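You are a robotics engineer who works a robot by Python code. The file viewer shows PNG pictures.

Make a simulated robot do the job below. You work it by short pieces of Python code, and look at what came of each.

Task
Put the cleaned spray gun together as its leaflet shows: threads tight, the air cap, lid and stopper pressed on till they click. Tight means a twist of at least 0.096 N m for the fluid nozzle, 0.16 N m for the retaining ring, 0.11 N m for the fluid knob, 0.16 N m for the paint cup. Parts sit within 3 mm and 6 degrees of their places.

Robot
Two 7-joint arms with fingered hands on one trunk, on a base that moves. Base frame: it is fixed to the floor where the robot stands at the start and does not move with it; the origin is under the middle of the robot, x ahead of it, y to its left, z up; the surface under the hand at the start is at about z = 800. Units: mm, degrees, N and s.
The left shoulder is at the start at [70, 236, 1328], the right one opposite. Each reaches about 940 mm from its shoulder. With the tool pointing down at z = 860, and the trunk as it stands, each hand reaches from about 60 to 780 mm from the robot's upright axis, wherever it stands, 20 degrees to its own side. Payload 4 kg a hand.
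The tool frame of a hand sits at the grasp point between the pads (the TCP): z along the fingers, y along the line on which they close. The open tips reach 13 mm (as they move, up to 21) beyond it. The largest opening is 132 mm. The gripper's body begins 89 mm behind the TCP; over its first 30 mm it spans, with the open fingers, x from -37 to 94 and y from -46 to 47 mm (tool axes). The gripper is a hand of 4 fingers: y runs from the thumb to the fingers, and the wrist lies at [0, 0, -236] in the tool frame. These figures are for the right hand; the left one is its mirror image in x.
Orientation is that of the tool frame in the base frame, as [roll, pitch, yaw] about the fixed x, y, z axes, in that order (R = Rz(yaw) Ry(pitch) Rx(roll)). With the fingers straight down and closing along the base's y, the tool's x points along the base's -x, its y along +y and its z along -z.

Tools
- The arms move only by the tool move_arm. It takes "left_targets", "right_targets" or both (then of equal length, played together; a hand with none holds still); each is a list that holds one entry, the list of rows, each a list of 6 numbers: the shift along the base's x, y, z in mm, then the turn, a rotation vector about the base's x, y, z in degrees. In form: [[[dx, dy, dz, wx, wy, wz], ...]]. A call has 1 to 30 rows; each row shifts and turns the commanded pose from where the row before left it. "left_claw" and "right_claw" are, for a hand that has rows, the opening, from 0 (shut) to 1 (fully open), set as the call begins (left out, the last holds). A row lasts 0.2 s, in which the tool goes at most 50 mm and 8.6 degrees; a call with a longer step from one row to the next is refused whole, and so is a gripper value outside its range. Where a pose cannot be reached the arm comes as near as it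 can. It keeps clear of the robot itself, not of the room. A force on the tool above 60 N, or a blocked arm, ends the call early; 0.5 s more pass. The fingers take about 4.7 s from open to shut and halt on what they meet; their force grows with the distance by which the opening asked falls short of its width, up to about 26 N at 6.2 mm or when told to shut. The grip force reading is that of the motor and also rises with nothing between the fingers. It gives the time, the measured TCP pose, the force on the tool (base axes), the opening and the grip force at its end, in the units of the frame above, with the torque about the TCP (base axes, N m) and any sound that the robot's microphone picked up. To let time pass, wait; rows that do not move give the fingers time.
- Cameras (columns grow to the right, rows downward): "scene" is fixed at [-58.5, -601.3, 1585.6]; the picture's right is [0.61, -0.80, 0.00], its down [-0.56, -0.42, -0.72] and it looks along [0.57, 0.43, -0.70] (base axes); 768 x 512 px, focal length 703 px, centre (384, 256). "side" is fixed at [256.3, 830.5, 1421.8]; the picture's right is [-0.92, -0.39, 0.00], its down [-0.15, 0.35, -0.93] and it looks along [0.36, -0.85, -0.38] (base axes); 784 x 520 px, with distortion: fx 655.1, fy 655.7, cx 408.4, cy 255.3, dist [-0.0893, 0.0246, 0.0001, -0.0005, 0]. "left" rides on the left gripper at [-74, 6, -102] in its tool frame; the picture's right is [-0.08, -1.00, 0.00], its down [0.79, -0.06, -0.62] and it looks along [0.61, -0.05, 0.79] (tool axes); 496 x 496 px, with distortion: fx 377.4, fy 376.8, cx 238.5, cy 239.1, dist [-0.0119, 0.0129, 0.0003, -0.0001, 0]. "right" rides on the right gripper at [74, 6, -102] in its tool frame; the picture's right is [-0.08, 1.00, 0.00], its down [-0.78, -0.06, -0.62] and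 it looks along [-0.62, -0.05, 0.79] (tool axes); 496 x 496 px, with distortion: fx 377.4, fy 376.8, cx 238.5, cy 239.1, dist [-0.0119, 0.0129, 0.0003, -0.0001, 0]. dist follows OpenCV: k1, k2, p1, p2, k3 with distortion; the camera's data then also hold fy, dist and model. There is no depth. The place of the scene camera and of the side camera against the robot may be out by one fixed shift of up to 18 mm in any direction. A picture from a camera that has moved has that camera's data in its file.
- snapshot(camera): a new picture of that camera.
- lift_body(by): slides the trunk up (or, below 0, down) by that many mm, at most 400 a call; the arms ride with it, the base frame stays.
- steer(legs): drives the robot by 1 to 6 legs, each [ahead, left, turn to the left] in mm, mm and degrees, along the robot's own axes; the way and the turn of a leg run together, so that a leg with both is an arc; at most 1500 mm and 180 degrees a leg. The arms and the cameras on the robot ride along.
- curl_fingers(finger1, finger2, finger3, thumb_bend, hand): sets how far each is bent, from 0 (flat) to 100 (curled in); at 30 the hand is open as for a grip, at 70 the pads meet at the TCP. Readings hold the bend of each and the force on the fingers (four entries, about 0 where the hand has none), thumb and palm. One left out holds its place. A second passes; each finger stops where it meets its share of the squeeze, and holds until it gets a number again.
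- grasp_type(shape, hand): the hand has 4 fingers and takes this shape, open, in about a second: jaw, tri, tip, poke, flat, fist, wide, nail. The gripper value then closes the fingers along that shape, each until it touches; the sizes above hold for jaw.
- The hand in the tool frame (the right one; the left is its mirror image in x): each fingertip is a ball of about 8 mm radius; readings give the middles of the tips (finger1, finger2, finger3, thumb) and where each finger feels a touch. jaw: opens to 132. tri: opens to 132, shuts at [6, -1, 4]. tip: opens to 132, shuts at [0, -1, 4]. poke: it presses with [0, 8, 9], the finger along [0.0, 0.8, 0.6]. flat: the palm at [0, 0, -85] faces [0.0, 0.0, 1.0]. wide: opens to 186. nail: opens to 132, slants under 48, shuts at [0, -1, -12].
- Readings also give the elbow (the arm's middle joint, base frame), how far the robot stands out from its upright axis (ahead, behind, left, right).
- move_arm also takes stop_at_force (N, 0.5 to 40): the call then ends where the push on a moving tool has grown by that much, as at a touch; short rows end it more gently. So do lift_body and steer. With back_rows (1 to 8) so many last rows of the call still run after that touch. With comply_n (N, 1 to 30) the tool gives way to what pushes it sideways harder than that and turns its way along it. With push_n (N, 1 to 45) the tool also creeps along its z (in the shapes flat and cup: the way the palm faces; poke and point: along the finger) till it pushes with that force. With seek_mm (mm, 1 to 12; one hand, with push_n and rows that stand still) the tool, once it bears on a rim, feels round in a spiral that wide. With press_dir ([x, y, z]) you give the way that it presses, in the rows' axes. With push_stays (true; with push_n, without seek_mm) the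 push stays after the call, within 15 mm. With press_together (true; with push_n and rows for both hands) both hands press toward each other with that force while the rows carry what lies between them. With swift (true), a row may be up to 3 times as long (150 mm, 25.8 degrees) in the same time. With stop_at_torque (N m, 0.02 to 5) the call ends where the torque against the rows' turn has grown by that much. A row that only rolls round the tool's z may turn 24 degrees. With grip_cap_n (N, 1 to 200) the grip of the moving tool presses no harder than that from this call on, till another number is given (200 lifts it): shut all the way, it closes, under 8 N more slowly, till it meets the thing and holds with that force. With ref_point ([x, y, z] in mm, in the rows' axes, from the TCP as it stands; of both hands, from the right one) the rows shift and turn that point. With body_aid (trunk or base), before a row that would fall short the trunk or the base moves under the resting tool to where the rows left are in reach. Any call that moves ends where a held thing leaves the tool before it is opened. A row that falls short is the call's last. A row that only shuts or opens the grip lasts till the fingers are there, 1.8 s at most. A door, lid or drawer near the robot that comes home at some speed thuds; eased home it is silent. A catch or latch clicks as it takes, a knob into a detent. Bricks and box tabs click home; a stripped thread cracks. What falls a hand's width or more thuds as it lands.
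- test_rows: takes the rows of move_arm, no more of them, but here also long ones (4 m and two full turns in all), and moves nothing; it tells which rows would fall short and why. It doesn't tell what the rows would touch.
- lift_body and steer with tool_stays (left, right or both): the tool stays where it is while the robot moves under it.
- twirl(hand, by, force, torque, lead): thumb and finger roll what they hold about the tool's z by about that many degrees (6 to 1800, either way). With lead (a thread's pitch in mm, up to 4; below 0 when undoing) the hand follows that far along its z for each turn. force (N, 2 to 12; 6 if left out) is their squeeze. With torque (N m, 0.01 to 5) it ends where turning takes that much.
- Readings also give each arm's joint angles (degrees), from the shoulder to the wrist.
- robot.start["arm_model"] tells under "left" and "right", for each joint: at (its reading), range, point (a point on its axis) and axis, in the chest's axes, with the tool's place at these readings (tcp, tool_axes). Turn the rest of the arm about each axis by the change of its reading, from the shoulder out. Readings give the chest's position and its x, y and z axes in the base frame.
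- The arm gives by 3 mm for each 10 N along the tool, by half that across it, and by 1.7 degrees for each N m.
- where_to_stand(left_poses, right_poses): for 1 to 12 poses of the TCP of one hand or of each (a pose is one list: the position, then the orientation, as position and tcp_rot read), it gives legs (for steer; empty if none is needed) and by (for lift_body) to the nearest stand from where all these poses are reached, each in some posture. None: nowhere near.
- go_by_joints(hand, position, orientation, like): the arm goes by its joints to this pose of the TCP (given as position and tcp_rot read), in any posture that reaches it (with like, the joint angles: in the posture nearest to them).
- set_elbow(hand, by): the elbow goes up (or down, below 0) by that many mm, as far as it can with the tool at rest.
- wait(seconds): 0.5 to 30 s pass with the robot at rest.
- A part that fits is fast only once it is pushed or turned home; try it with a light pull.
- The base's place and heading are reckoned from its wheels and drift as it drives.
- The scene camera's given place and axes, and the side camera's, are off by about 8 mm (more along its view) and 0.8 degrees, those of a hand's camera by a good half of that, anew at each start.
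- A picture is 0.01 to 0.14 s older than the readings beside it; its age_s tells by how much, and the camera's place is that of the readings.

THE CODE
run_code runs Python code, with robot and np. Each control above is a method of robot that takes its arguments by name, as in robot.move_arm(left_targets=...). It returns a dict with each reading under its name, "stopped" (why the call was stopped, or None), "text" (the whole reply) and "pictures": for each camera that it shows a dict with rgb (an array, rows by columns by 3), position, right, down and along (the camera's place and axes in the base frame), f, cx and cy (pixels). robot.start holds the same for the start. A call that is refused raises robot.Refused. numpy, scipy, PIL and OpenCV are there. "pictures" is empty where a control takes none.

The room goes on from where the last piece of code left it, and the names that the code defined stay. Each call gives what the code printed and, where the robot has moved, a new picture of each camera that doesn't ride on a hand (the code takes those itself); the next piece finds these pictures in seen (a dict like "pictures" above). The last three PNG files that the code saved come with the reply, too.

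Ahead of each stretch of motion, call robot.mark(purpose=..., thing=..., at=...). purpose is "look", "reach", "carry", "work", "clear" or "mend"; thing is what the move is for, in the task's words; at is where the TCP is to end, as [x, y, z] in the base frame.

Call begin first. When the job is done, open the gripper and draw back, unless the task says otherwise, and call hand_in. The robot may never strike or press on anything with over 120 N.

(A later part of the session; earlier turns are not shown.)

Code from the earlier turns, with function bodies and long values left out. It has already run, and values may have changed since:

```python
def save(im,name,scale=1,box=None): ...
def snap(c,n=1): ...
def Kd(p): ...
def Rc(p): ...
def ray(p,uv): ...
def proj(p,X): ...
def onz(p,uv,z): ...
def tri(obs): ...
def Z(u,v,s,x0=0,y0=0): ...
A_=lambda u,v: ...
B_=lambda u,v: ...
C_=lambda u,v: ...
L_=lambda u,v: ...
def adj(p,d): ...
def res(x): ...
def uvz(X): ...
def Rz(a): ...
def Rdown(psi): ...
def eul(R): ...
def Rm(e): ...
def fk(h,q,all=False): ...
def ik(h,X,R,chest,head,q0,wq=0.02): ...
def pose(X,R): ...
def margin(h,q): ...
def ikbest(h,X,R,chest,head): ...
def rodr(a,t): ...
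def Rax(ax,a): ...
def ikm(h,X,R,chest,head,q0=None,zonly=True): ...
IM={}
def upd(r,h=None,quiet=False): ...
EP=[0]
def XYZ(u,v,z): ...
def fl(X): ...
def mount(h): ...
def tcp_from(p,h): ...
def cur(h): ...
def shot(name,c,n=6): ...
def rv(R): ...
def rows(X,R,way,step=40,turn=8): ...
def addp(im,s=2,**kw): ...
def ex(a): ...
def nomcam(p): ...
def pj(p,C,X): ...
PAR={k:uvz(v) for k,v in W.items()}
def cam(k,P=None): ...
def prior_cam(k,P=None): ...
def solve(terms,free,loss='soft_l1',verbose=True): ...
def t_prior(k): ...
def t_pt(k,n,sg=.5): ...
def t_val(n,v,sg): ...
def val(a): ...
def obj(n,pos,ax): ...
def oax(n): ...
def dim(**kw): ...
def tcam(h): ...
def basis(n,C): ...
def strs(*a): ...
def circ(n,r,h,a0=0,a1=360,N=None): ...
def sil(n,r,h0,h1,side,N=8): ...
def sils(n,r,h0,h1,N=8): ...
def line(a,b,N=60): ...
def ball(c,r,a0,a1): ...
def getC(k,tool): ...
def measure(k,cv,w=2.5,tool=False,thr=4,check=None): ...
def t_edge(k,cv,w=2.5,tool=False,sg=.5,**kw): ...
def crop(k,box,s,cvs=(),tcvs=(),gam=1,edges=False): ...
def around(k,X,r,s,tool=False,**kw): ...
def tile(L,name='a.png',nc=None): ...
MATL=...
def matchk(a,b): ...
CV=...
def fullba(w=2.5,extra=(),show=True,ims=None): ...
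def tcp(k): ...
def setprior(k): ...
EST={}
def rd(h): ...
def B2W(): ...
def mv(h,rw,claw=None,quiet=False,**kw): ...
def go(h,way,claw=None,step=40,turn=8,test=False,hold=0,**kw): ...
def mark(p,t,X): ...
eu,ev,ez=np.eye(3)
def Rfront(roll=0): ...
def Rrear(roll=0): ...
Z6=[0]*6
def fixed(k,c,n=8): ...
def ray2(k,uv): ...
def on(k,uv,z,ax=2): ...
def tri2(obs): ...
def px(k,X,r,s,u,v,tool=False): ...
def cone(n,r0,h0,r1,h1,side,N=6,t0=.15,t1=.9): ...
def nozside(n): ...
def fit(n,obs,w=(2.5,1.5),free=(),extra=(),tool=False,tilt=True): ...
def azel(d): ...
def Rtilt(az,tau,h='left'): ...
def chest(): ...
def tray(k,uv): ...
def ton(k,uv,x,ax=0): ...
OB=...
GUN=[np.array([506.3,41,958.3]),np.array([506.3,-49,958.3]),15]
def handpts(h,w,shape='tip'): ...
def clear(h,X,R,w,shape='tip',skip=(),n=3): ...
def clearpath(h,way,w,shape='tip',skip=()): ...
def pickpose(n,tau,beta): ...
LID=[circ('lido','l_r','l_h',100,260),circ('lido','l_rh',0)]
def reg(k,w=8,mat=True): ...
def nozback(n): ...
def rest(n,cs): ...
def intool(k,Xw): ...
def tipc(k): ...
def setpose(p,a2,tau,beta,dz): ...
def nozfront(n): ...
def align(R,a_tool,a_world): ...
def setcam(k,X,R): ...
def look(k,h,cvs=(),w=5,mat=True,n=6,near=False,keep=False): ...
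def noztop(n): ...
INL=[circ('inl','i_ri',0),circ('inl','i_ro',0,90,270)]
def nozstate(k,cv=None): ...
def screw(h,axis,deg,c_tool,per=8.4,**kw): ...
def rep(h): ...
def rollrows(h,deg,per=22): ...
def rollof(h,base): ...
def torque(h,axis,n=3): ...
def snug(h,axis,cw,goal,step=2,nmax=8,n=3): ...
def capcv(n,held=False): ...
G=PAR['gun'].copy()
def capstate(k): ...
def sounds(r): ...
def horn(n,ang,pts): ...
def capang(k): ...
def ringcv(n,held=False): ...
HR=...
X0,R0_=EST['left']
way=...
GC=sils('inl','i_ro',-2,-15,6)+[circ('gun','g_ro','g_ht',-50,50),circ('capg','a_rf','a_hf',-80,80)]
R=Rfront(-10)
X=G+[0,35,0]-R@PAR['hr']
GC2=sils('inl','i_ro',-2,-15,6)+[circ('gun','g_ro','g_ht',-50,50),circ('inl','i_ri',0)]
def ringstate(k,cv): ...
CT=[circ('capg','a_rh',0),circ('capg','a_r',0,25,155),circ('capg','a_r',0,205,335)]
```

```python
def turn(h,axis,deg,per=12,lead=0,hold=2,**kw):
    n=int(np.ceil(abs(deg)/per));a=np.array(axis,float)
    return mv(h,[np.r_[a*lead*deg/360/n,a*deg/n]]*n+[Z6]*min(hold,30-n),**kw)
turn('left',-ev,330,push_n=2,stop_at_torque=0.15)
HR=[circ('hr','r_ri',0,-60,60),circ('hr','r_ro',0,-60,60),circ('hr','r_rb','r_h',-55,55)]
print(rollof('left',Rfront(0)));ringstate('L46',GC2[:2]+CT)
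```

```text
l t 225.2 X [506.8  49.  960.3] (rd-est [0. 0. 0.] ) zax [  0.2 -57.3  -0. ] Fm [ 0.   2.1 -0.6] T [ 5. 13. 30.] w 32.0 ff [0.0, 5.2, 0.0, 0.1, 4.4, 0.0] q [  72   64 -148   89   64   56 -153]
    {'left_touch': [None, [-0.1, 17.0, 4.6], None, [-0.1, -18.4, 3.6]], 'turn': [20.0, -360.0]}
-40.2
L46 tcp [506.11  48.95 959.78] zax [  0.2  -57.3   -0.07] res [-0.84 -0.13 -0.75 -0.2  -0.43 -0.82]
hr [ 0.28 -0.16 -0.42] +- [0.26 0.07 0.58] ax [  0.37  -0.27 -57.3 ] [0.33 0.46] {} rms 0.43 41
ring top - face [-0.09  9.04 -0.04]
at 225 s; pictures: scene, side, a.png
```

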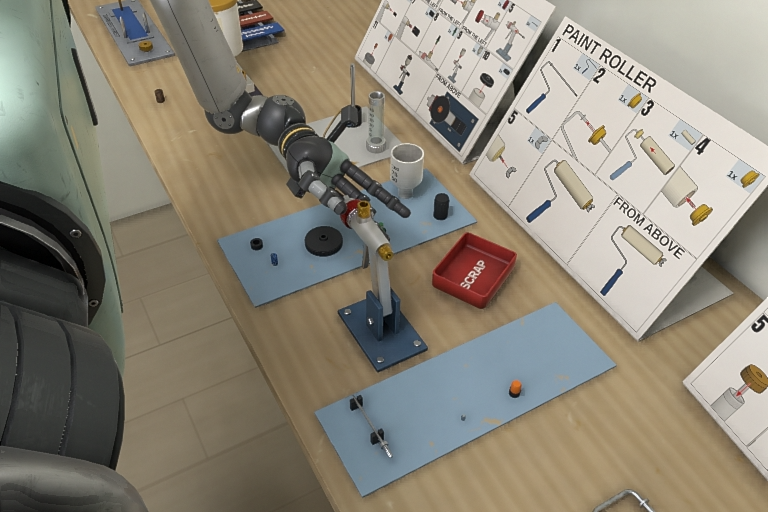

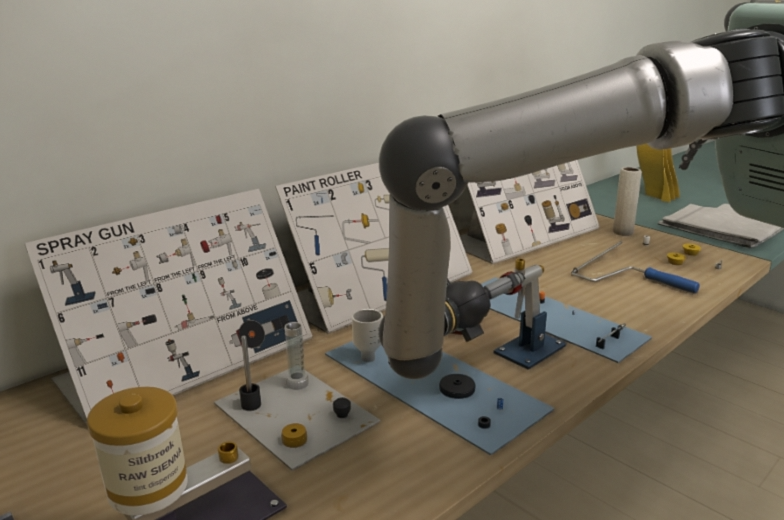

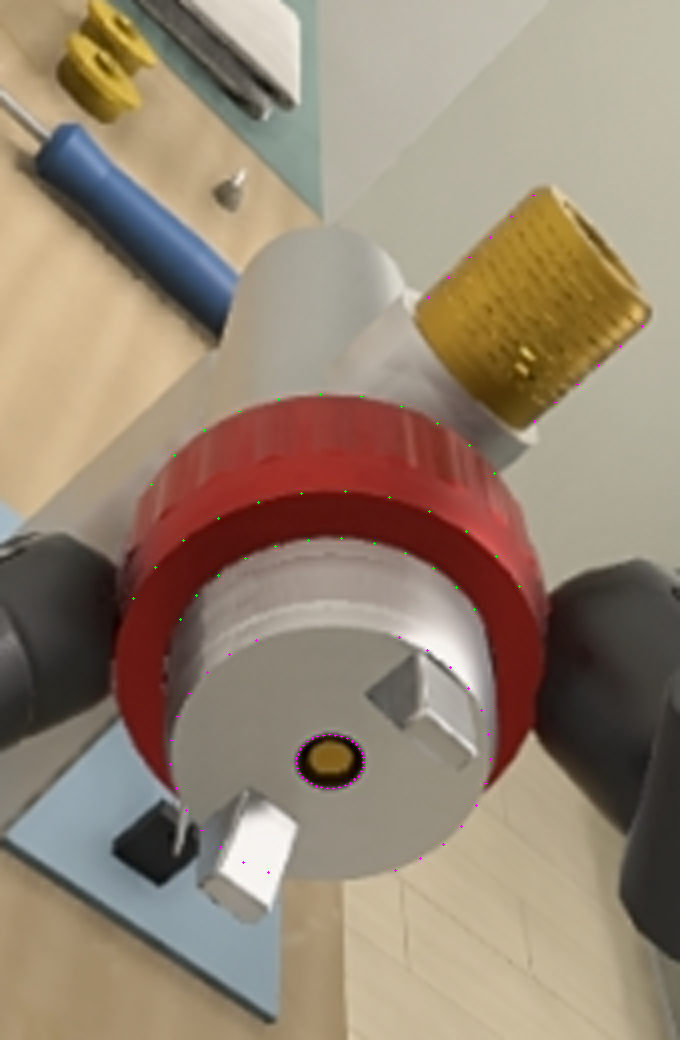

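```python
mv('left',[[0,.8,0,0,0,0],Z6],claw=0.335,quiet=True)
turn('left',-ev,-325,per=23,hold=1)
PAR['hr']=np.array([.25,-.35,0]);ringstate('L47',GC2[:2]+CT)
X,R=EST['left'];d=G+[0,8.7,0]-R@[0,-.4,0]-X;print(d)
mv('left',[np.r_[d,0,0,0]]+[Z6]*4,claw=0,grip_cap_n=8)
turn('left',-ev,325,push_n=1.5,stop_at_torque=0.15)
print(rollof('left',Rfront(0)));ringstate('L48',GC2[:2]+CT)
```

```text
l t 230.4 X [505.6  49.5 958.5] (rd-est [-0.5 -0.2 -1.3] ) zax [  0.1 -57.3   0. ] F [-0.6 -0.8  0.4] T [ -6. -36.   0.] w 42.8 ff [0.1, 0.0, 0.1, 0.0, 0.0, 0.0] q [ 20  74 -68  95   2  65 138]
    {'turn': [340.0, -80.0]}
L47 tcp [506.67  49.42 958.97] zax [ -0.11 -57.3    0.05] res [ 1.4  -0.12  0.65 -0.5  -2.44 -1.14]
hr [ 0.14 -1.02  1.58] +- [0.26 0.07 0.59] ax [  0.89   0.05 -57.29] [0.34 0.48] {} rms 0.48 41
ring top - face [-0.25  7.52 -0.79]
[-0.38 -0.39  0.71]
l t 232.5 X [506.4  47.9 961.7] (rd-est [ 0.1 -1.1  2. ] ) zax [  0.1 -57.3   0. ] Fm [ 0.3 -1.1  0.1] T [-8. 18.  0.] w 33.0 ff [0.0, 7.9, 0.0, 0.0, 7.4, 0.0] q [ 20  74 -68  96   2  64 138]
    {'left_touch': [None, [-1.0, 18.9, 5.1], None, [1.3, -18.5, 3.7]], 'turn': [340.0, -80.0]}
l t 238.6 X [506.4  46.3 960.4] (rd-est [0. 0. 0.] ) zax [  0.4 -57.3   0.1] Fm [ 1.3  1.3 -0.2] T [33. 25. 20.] w 33.1 ff [0.0, 8.4, 0.0, 0.1, 7.1, 0.1] q [  54   73 -116   94   34   62 -169]
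    {'left_touch': [None, [-0.9, 19.2, 5.6], None, [2.0, -18.5, 2.7]], 'turn': [20.0, -360.0]}
-40.1
L48 tcp [505.93  46.49 959.96] zax [  0.29 -57.3    0.08] res [-0.52  0.18 -0.4   0.42 -0.27 -0.44]
hr [ 0.22 -1.34  2.01] +- [0.29 0.11 0.74] ax [ -2.52  -4.47 -57.07] [0.69 0.69] {} rms 0.95 16
ring top - face [-1.12  4.15  0.94]
at 239 s; pictures: scene, side, a.png
```

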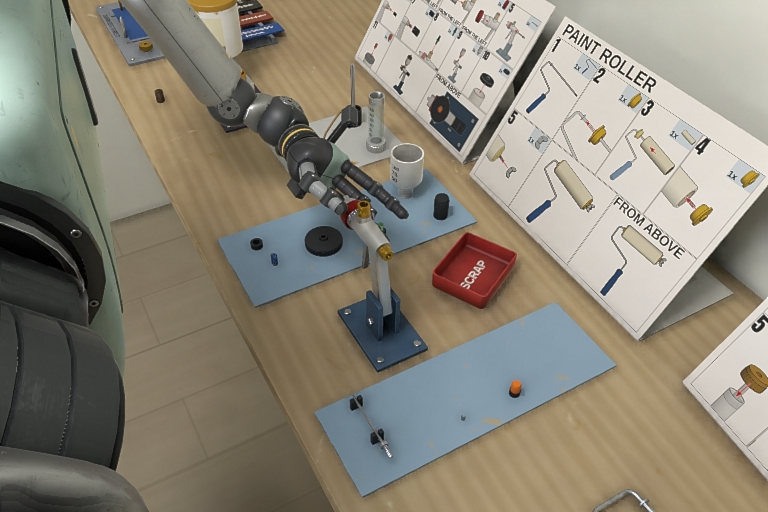

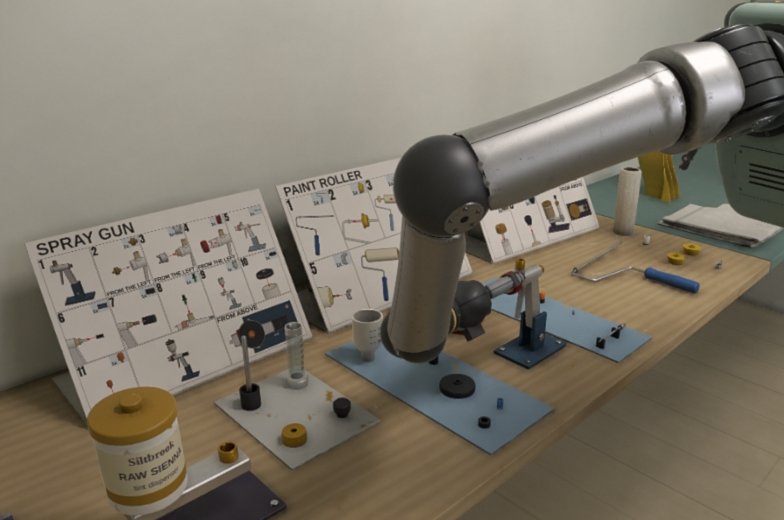

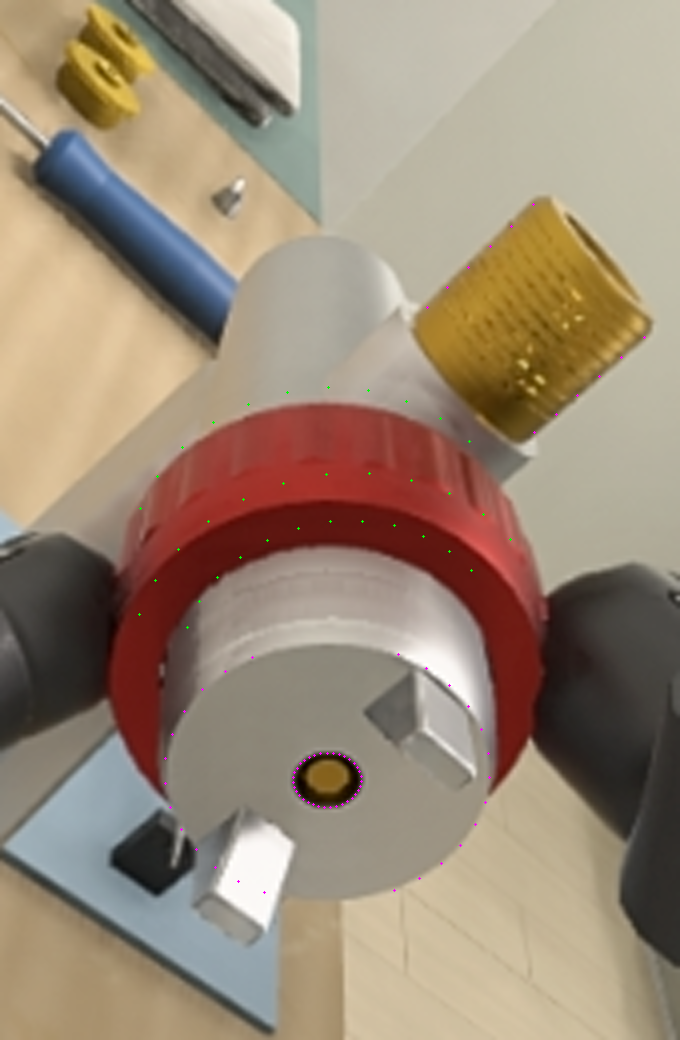

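```python
obj('rg',G+[0,7.7,0],[0,1,0]);dim(r_v=0)
RGW=[circ('rg','r_ri',0,-60,60),circ('rg','r_ro',0,-60,60),circ('rg','r_rb','r_h',-55,55)]
def ringw(k,show=True):
    look(k,'left',GC2[:2]+CT,near=True,mat=False)
    fit('rg',[(k,RGW)],w=(3,2,1.5),tilt=False,extra=[(lambda:(PAR['rg']-G)[[0,2]]/.05,['rg'],0)]);print('ring top',(PAR['rg']-G)[1].round(2))
    if show: tile([crop(k,[160,80,330,290],3,gam=.9,cvs=CV[k]+RGW)])
ringw('L49',False)
mv('left',[[0,1.5,0,0,0,0],Z6],claw=0.335,quiet=True)
turn('left',-ev,-325,per=23,hold=1,quiet=True);EST['left']=rd('left');ringw('L50',False)
X,R=EST['left'];d=PAR['rg']-[0,.5,0]-R@[0,-.4,0]-X;print(d)
mv('left',[np.r_[d,0,0,0]]+[Z6]*4,claw=0,grip_cap_n=10)
turn('left',-ev,320,per=11,lead=1.5,stop_at_torque=0.15)
print(rollof('left',Rfront(0)));PAR['rg'][1]-=.7;EST['left']=rd('left');ringw('L51')
```

```text
L49 tcp [505.94  46.53 959.99] zax [  0.29 -57.3    0.1 ] res [-0.46  0.25 -0.45  0.19 -0.13 -0.5 ]
rg [505.88  48.67 959.73] +- [0.04 0.13 0.04] ax [ 0.  57.3  0. ] None {} rms 0.55 41
ring top 8.34
L50 tcp [505.79  47.3  960.22] zax [  0.12 -57.3   -0.14] res [-0.08  0.11 -1.03  0.39  0.21  0.24]
rg [505.88  48.55 959.72] +- [0.04 0.13 0.05] ax [ 0.  57.3  0. ] None {} rms 0.62 42
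ring top 8.23
[ 0.49  0.75 -0.53]
l t 245.1 X [506.8  47.9 960.4] (rd-est [ 0.5 -0.2  0.7] ) zax [  0.1 -57.3  -0.1] Fm [ 1.  -1.4 -0.2] T [-21.  23. -50.] w 33.1 ff [0.1, 9.6, 0.0, 0.0, 8.6, 0.0] q [ 12  73 -56  95  -7  64 132]
    {'left_touch': [None, [-0.7, 19.3, 4.8], None, [1.2, -19.5, 2.7]], 'turn': [340.0, -80.0]}
l t 251.4 X [505.6  47.1 960.8] (rd-est [-0.6  0.4  1.1] ) zax [  0.2 -57.3  -0.3] F [ 1.6 -2.1 -0.1] T [38. 38. 50.] w 32.2 ff [0.0, 9.7, 0.1, 0.0, 7.7, 0.0] q [  53   73 -114   94   32   62 -166]
    {'left_touch': [None, [-1.5, 18.6, 5.8], None, [1.1, -18.4, 2.9]], 'turn': [20.0, -360.0]}
-44.7
L51 tcp [505.97  47.54 959.7 ] zax [  0.15 -57.3   -0.39] res [ 0.39  0.54 -1.4   0.65 -0.13  0.18]
rg [505.89  47.38 959.73] +- [0.05 0.13 0.04] ax [ 0.  57.3  0. ] None {} rms 0.54 42
ring top 7.05
at 251 s; pictures: scene, side, a.png
```

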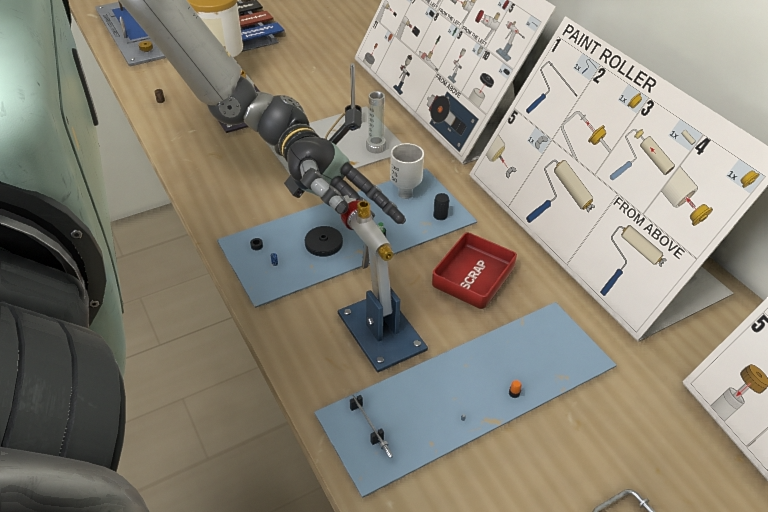

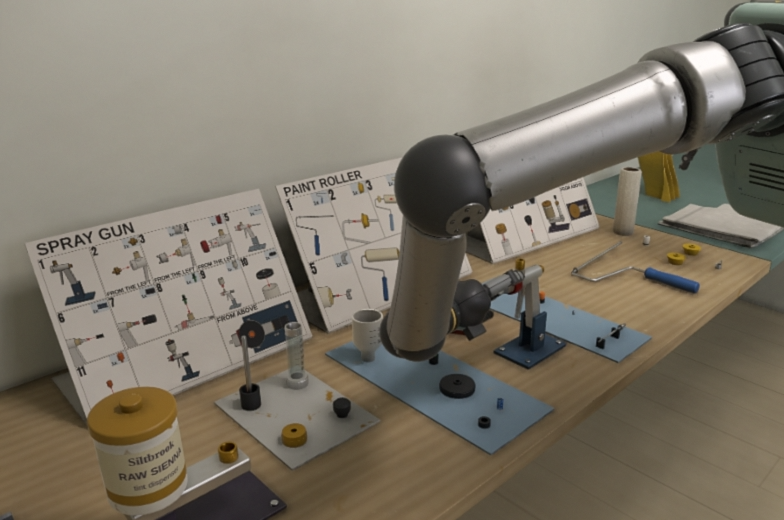

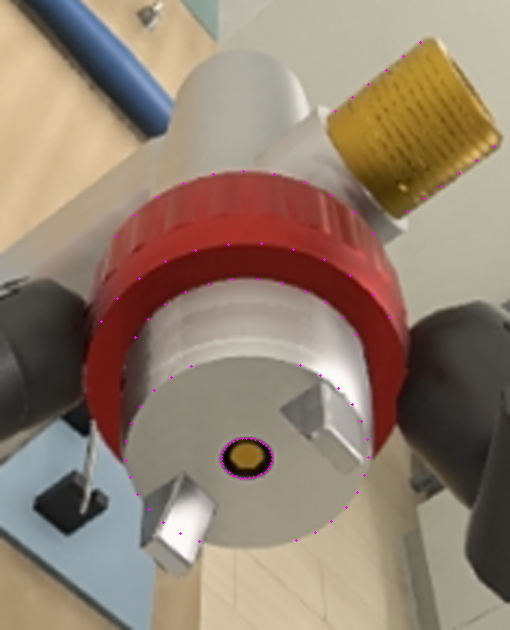

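```python
def ringstroke(k):
    mv('left',[Z6]*2,claw=0.335,quiet=True)
    turn('left',-ev,-315,per=23,hold=1,quiet=True);EST['left']=rd('left');ringw(k+'a',False)
    X,R=EST['left'];d=PAR['rg']-[0,1,0]-R@[0,-.4,0]-X;print(d)
    mv('left',[np.r_[d,0,0,0]]+[Z6]*4,claw=0,grip_cap_n=11)
    r=turn('left',-ev,310,per=10.5,lead=1.5,stop_at_torque=0.15)
    print(rollof('left',Rfront(0)));PAR['rg'][1]-=.6;EST['left']=rd('left');ringw(k);return r
r=ringstroke('L52')
```

```text
L52a tcp [505.91  48.11 959.51] zax [  0.12 -57.3   -0.18] res [-0.87 -1.26 -0.64 -0.19 -0.13 -0.64]
rg [505.88  47.46 959.72] +- [0.04 0.13 0.05] ax [ 0.  57.3  0. ] None {} rms 0.43 41
ring top 7.14
[ 0.37 -1.65  0.21]
l t 258.1 X [507.1  46.3 960.8] (rd-est [ 0.8 -0.2  1.1] ) zax [  0.2 -57.3   0. ] Fm [-0.3  0.2  0.2] T [ -5. -13.  30.] w 32.8 ff [0.0, 9.7, 0.1, 0.0, 10.3, 0.0] q [ 11  73 -55  95  -8  64 126]
    {'left_touch': [None, [0.3, 17.8, 4.5], None, [0.0, -17.9, 3.0]], 'turn': [340.0, -80.0]}
l t 260.8 X [507.4  45.6 961.1] (rd-est [0. 0. 0.] ) zax [ -0.1 -57.3   0. ] F [1.5 0.6 0.6] T [-37. -16. -10.] w 32.5 ff [0.0, 9.8, 0.1, 0.1, 10.0, 0.0] q [ 25  75 -74  95   6  64  33]
  STOP stopped in row 11 (left hand): the torque grew by the amount asked; the commanded pose is now the measured one {'left_touch': [None, [-0.1, 17.8, 5.7], None, [0.8, -18.3, 3.2]], 'turn': [230.0, -180.0]}
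101.5
L52 tcp [507.53  45.63 960.72] zax [  0.05 -57.3    0.02] res [-0.01 -0.14 -0.46 -0.02  0.5   0.69]
rg [505.9   47.61 959.71] +- [0.05 0.13 0.04] ax [ 0.  57.3  0. ] None {} rms 0.44 41
ring top 7.29
at 261 s; pictures: scene, side, a.png
```

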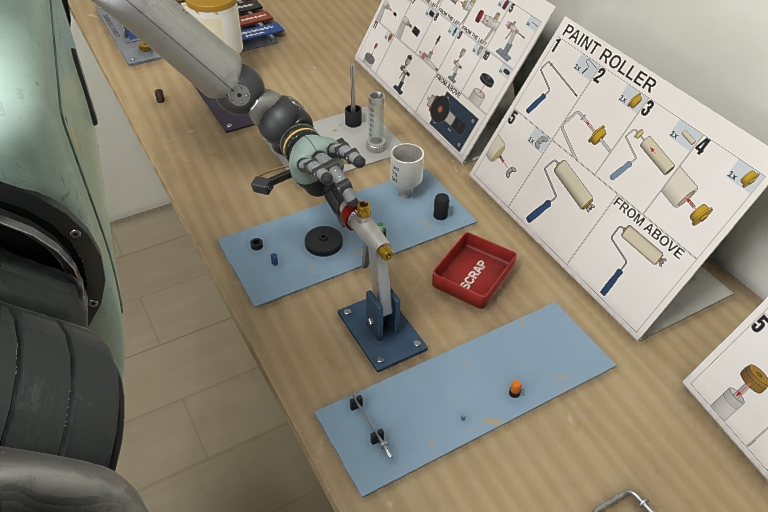

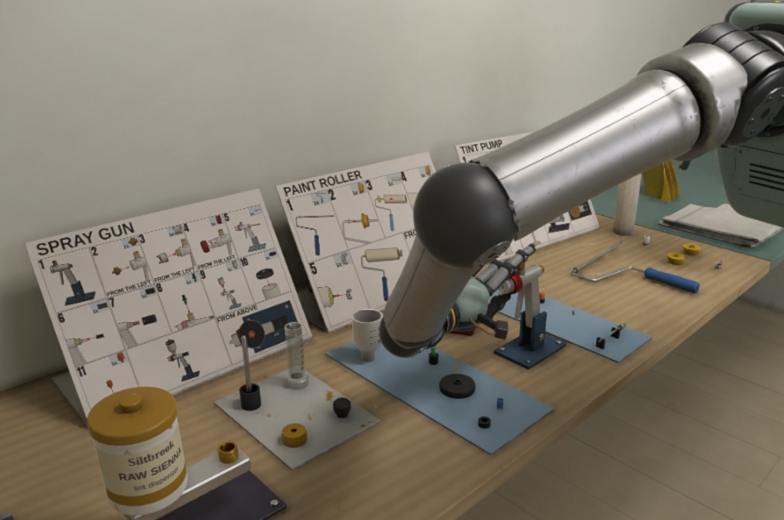

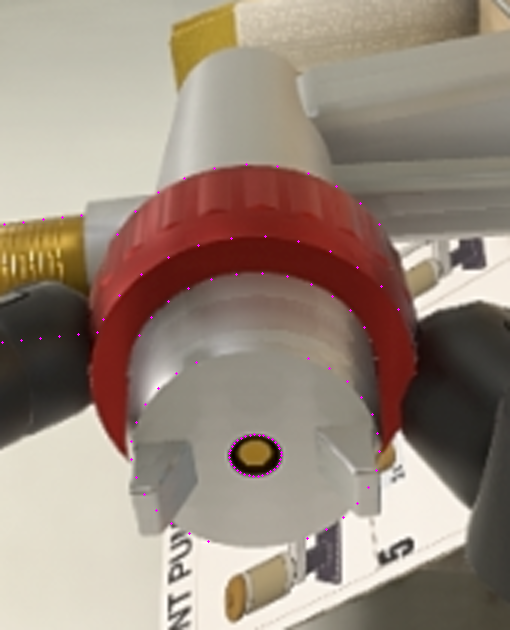

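```python
mv('left',[[-.6,0,-.2,0,0,0],Z6],claw=0,grip_cap_n=13,quiet=True)
snug('left',-ev,G+[0,3,0],0.215,step=3,nmax=7)
EST['left']=rd('left');print(rollof('left',Rfront(0)));ringw('L53')
```

```text
0 [204. 156. 145.] [ 0.6 -0.1  0.6] [0.2, 12.2, 0.0, 0.1, 12.4, 0.0] [None, [-0.3, 18.1, 5.5], None, [1.0, -19.2, 2.4]] [[0.3, 22.7, 5.0], [0.1, -26.5, 3.2]] {} 
1 [269. 226. 235.] [0.8 0.8 1.9] [0.0, 13.3, 0.0, 0.0, 12.1, 0.0] [None, [-1.4, 18.2, 5.7], None, [1.3, -19.0, 2.3]] [[0.3, 22.7, 5.0], [0.1, -26.5, 3.2]] {} 
107.0
L53 tcp [506.95  45.91 960.41] zax [  0.15 -57.3    0.04] res [-0.23 -0.76 -0.69  0.07  0.57  0.61]
rg [505.9   47.54 959.7 ] +- [0.05 0.13 0.04] ax [ 0.  57.3  0. ] None {} rms 0.61 42
ring top 7.21
at 265 s; pictures: scene, side, a.png
```

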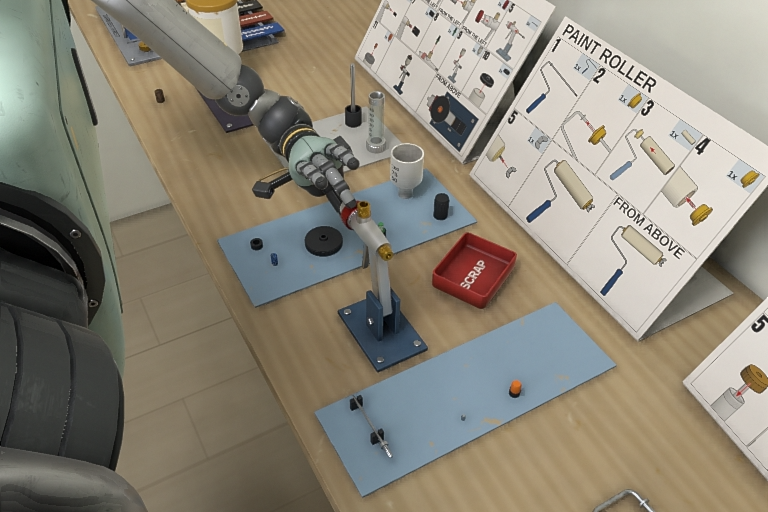

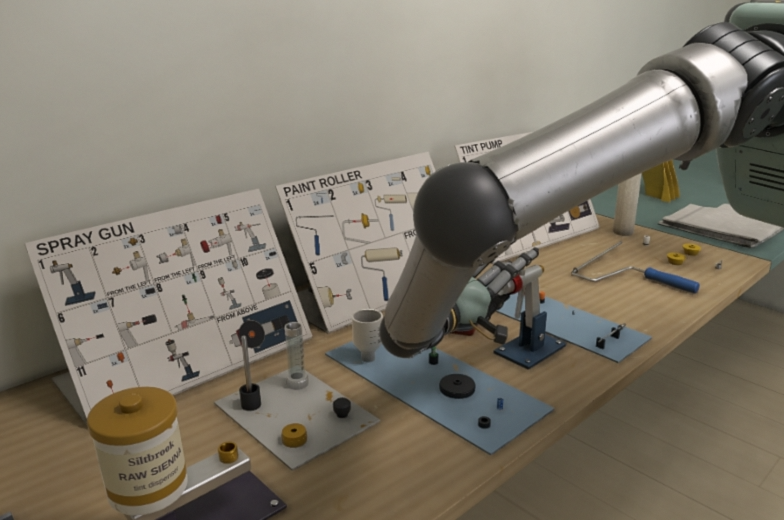

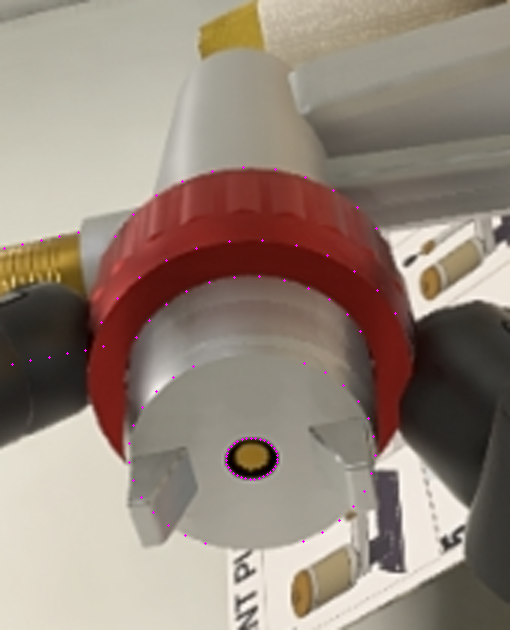

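```python
mark('clear','retaining ring',[480,130,1060])
mv('left',[np.r_[0,0,0,ev*3],Z6],claw=0.36,quiet=True)
X0,R0_=EST['left'];way=[(X0+[0,55,0],R0_,20),([480,130,1060],Rdown(150))]
EST['left']=(X0+[0,50,0],R0_);print(clearpath('left',way[1:],48));EST['left']=(X0,R0_)
go('left',way)
look('L54','left',[],w=8,keep=True)
mark('reach','needle',[416,-200,830])
r=upd(robot.steer(legs=[[4,228,18.3]]),quiet=True);print(r['stopped'],r['robot x, y, heading'],sounds(r))
EP[0]=2;EST.clear()
look('L55','left',[],w=10,keep=True);look('R3','right',[],w=10,keep=True)
tile([crop('R3',[0,0,496,496],2,cvs=MATL+INL)]);tile([crop('L54',[0,0,496,496],1,cvs=MATL),crop('L55',[0,0,496,496],1,cvs=MATL)],'b.png')
```

```text
[(19.2, 'gun'), (55.6, 'stand'), (80.3, 'lid'), (89.9, 'strainer')]
l t 270.3 X [ 479.  130. 1060.] (rd-est [-1.  0. -0.] ) zax [ -0.4   0.1 -57.3] F [-1.1 -0.5  0.3] T [-9. -4.  0.] w 47.6 ff [0.1, 0.0, 0.0, 0.0, 0.0, 0.1] q [ 125   69 -120  139  -84   11   45]
    {'turn': [210.0, -120.0]}
L54 tcp [ 478.98  130.   1060.32] zax [ -0.37   0.09 -57.3 ] res [-0.01 -0.04  0.51  0.08  0.01  0.06]
None [111.5, 60.8, -14.4] {}
L55 tcp [ 380.85  468.51 1059.35] zax [ -0.39  -0.2  -57.3 ] res [-0.15  0.27 -0.35  0.55  0.94  0.74]
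R3 tcp [ 550.   -225.05 1060.74] zax [  0.09   0.12 -57.3 ] res [ 0.16  2.33 -0.04  0.19 -0.79  0.94]
at 273 s; pictures: scene, side, a.png, b.png
```

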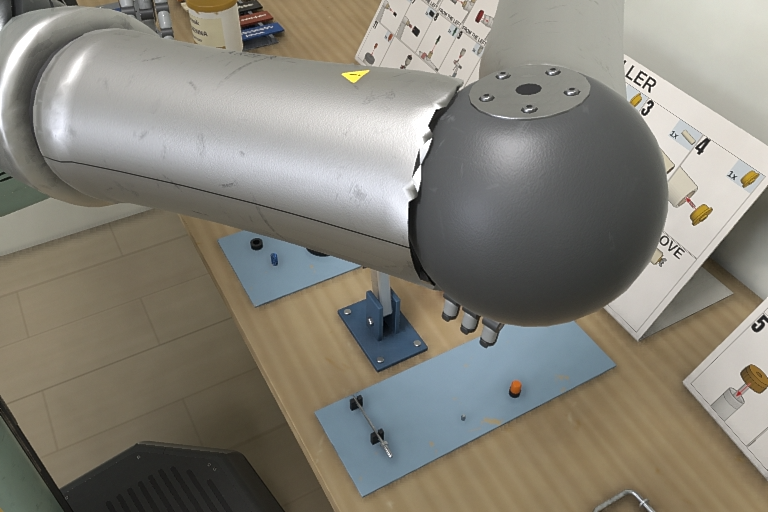

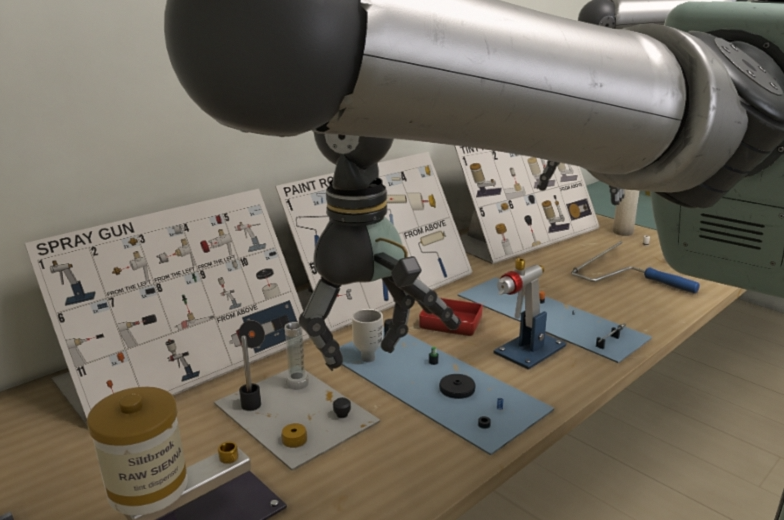

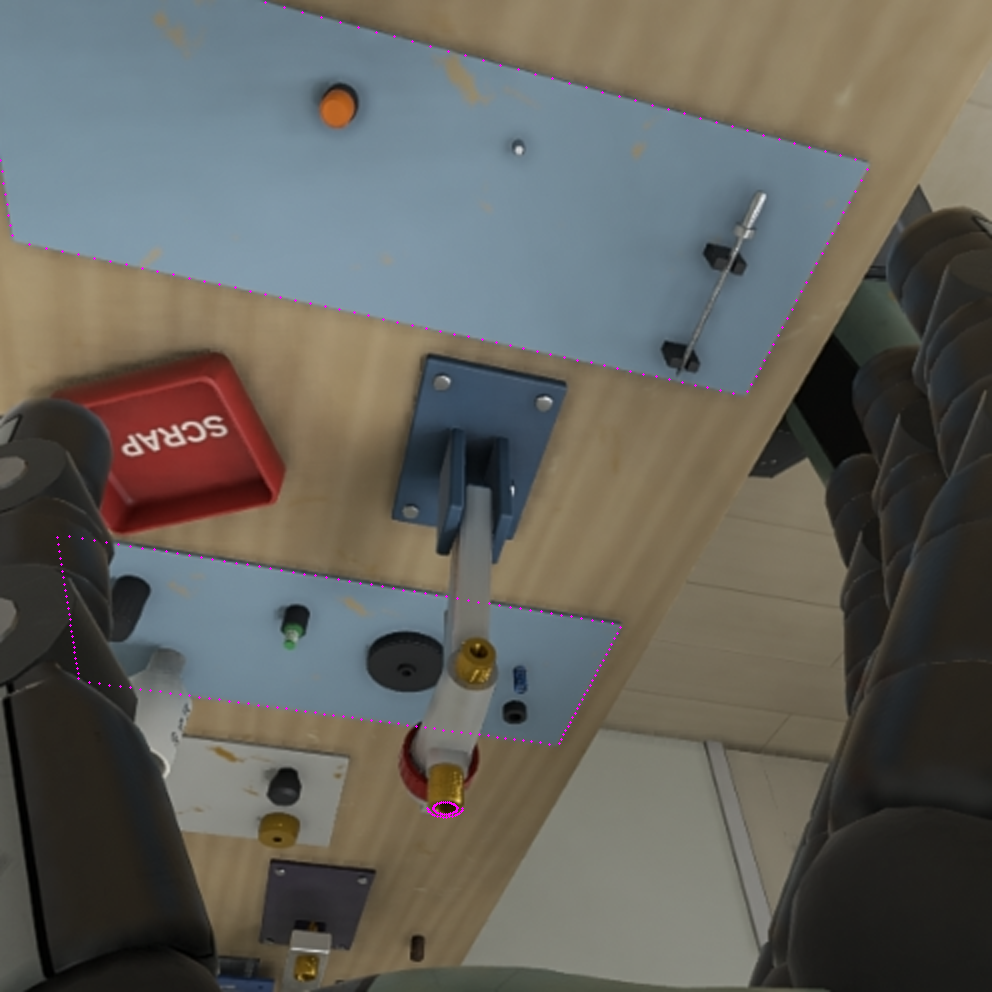

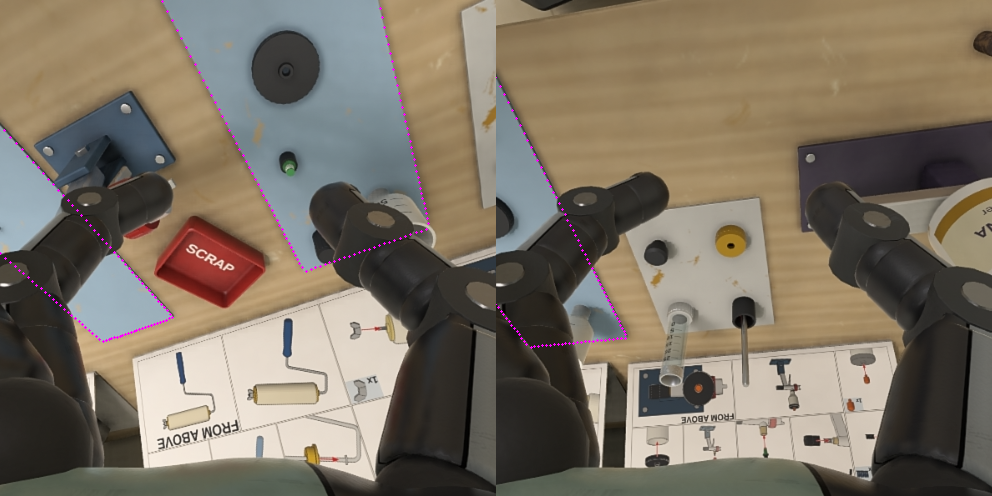

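```python
addp('R3',mat2b=(868,162),mat2a=(748,394),mat1b=(623,624),mat1a=(560,745),bolt3=(441,382),bolt2=(544,402),bolt4=(410,511),stopper=(338,109),mat2d=(12,239))
CV['R3']=INL[:1];CV['L54']=LID
fullba(1.5,show=False);print(PAR['he_left'],PAR['he_right'],PAR['ep2'],PAR['mat1a'],PAR['gun'],PAR['gun_t'])
tile([crop('R3',[320,85,400,195],7),crop('R1',[290,85,380,195],7),crop('R3',[205,300,275,410],7)])
tile([crop('L55',[125,345,410,460],5)[::-1,::-1]],'b.png');tile([crop('L1',[150,130,250,170],12)],'c.png')
```

```text
it 18 rms 0.26 4185
[ 3.71  1.35 -4.5   0.36  0.09 -0.04] [-0.38  0.26 -2.92 -0.16 -0.37 -0.12] [-0.37  1.74  0.2 ] [365.4  248.65 803.52] [505.93  40.37 959.82] [ 0.2  -0.08]
at 273 s; pictures: a.png, b.png, c.png
```

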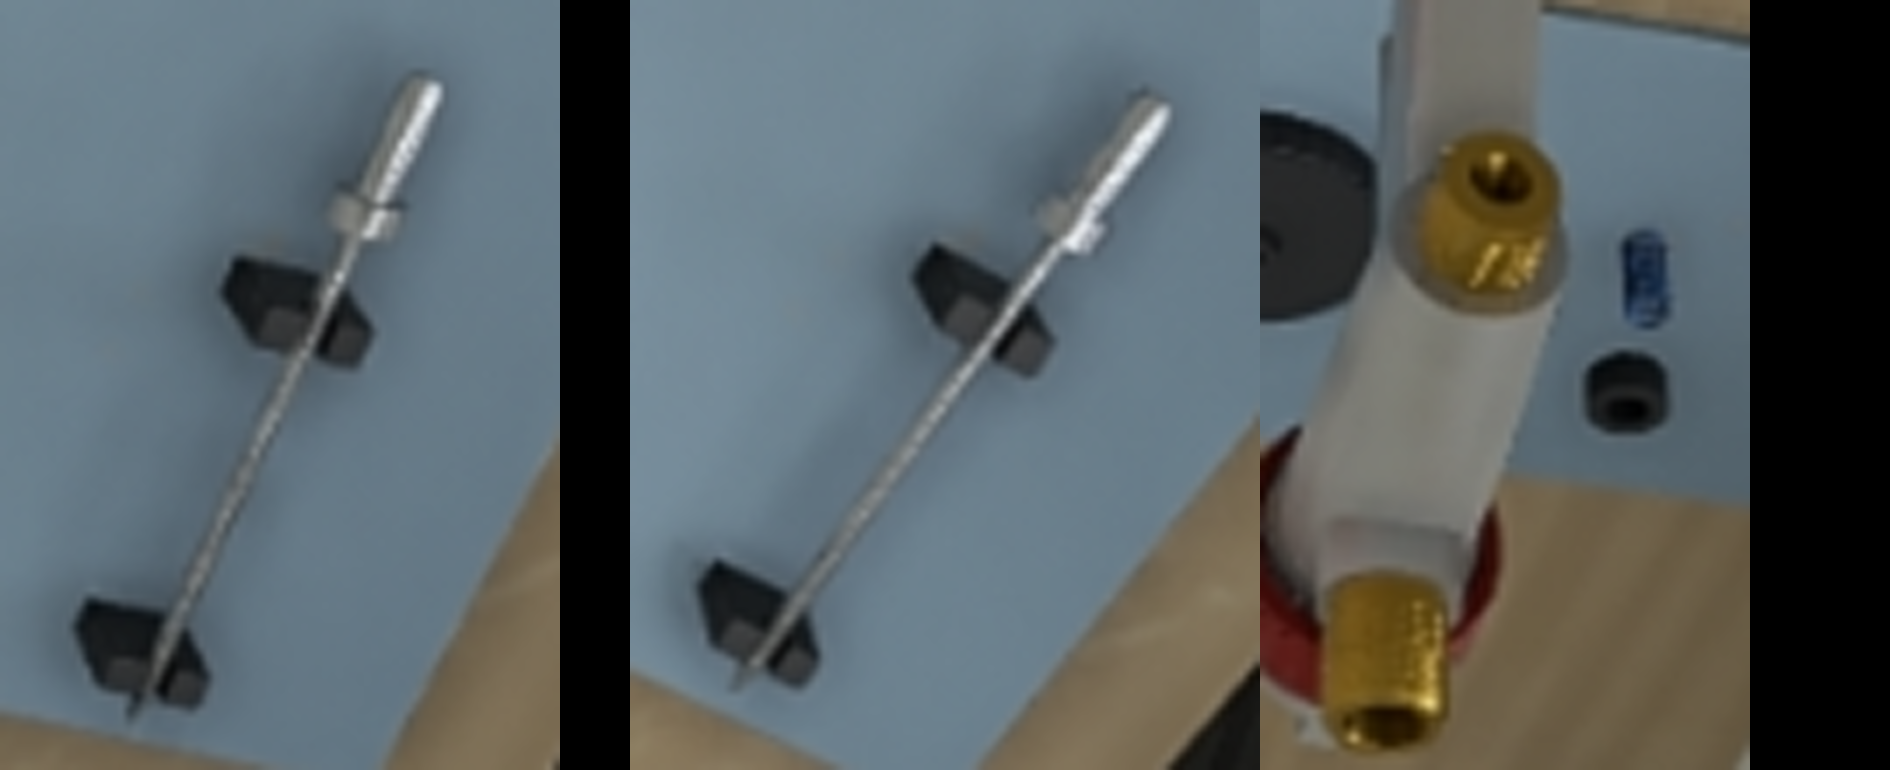

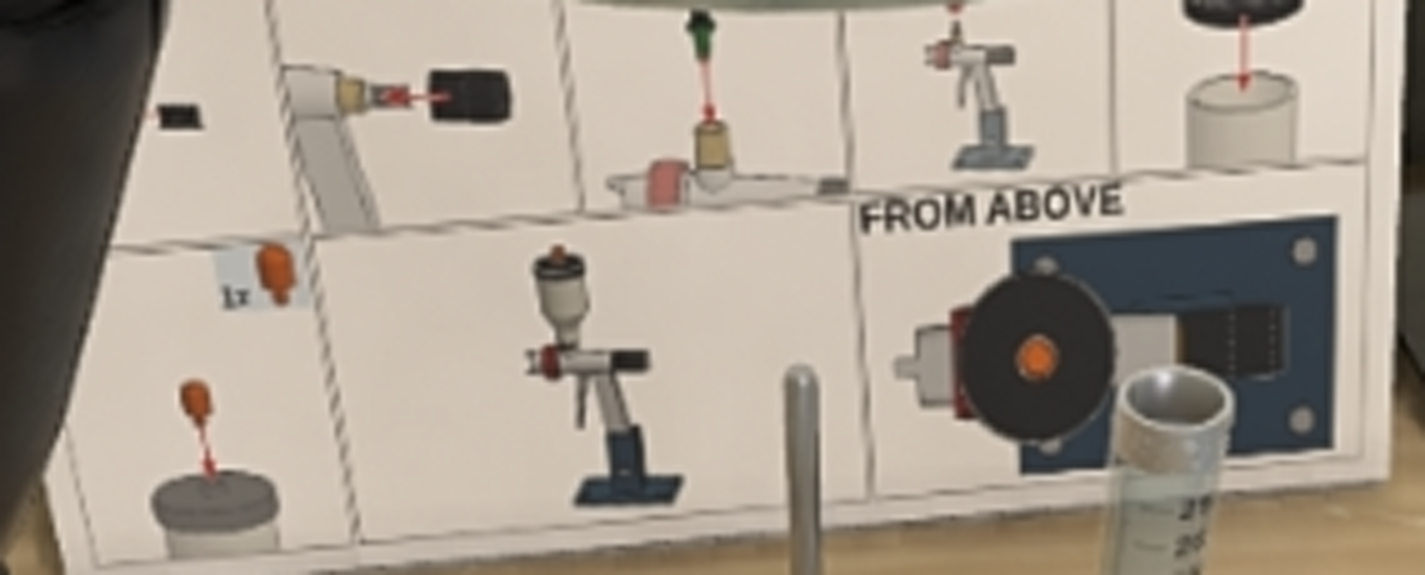

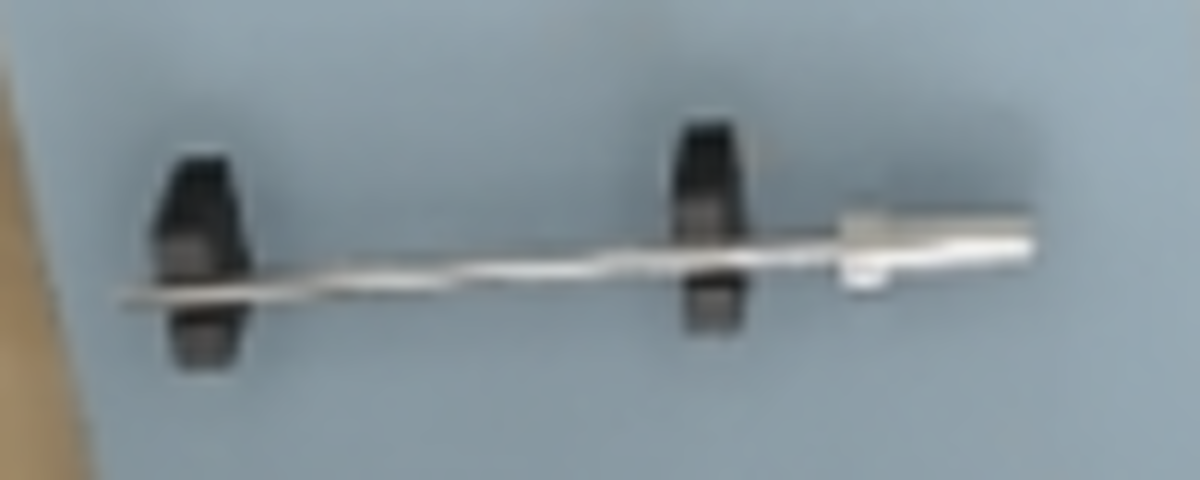

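```python
ntail=tri2([('R3',Z(427,80,7,320,85)),('R1',Z(1160-630,100,7,290,85)),('L1',Z(1036,238,12,150,130)),('scene',B_(364,708)),('side',C_(1220,340))])
ncol=tri2([('R3',Z(366,216,7,320,85)),('R1',Z(1072-630,226,7,290,85)),('L1',Z(864,250,12,150,130)),('scene',B_(337,654)),('side',C_(1195,354))])
ntip=tri2([('R3',Z(131,718,7,320,85)),('R1',Z(733-630,689,7,290,85)),('L1',Z(115,297,12,150,130)),('scene',B_(211,462)),('side',C_(1112,410))])
print(ntail,ncol,ntip,azel(ntip[0]-ntail[0]))
GUN[0][1]=69;OB['stand'].append((506,38,20,940,980))
Ng=ntail[0]+[0,7.5,0];mark('reach','needle',Ng+[0,0,4.4])
upd(robot.grasp_type(shape='tip',hand='right'),quiet=True)
EST['right']=tcp('R3');way=[(Ng+[0,0,45],Rdown(90))]
print(clearpath('right',way,100))
go('right',way,claw=0.28,step=25,hold=2)
look('R4','right',[],w=7,keep=True);print(IM['R4']['tips'],IM['L14']['tips'])
tile([crop('R4',[0,0,496,496],2,cvs=MATL+INL)])
```

```text
(array([ 415.66, -220.21,  818.68]), [0.2, 0.4, 0.7, 0.6, 0.7]) (array([ 416.36, -201.35,  818.85]), [1.0, 1.3, 1.5, 1.5, 2.8]) (array([ 415.84, -121.71,  818.46]), [0.5, 0.2, 0.4, 0.3, 0.8]) (np.float64(89.89728038131346), np.float64(-0.12988748247388557))
[(47.3, 'table'), (51.9, 'ring'), (53.8, 'needle'), (110.4, 'stopper')]
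r t 276.6 X [ 417.  -214.7  862.8] (rd-est [ 1.3 -2.  -0.9] ) zax [  0.1   0.  -57.3] Fm [-0.1  0.  -0.1] T [-54.  -2. -20.] w 37.4 ff [0.1, 0.0, 0.1, 0.1, 0.0, 0.0] q [  88   83 -125  133  -61  -24  -37]
    {'turn': [210.0, -130.0]}
R4 tcp [ 415.48 -213.84  862.79] zax [ -0.01   0.02 -57.3 ] res [-1.85  1.25  0.04  0.16  0.97 -0.13]
[[ 22.4  99.7 -10. ]
 [  0.4  25.5   5. ]
 [-23.6  99.6 -10.1]
 [  0.5 -28.5   2.9]] [[-22.7 101.8 -11.7]
 [ -0.2  26.9   5.6]
 [ 23.1 104.  -13.1]
 [  0.  -29.5   3.9]]
at 277 s; pictures: scene, side, a.png
```

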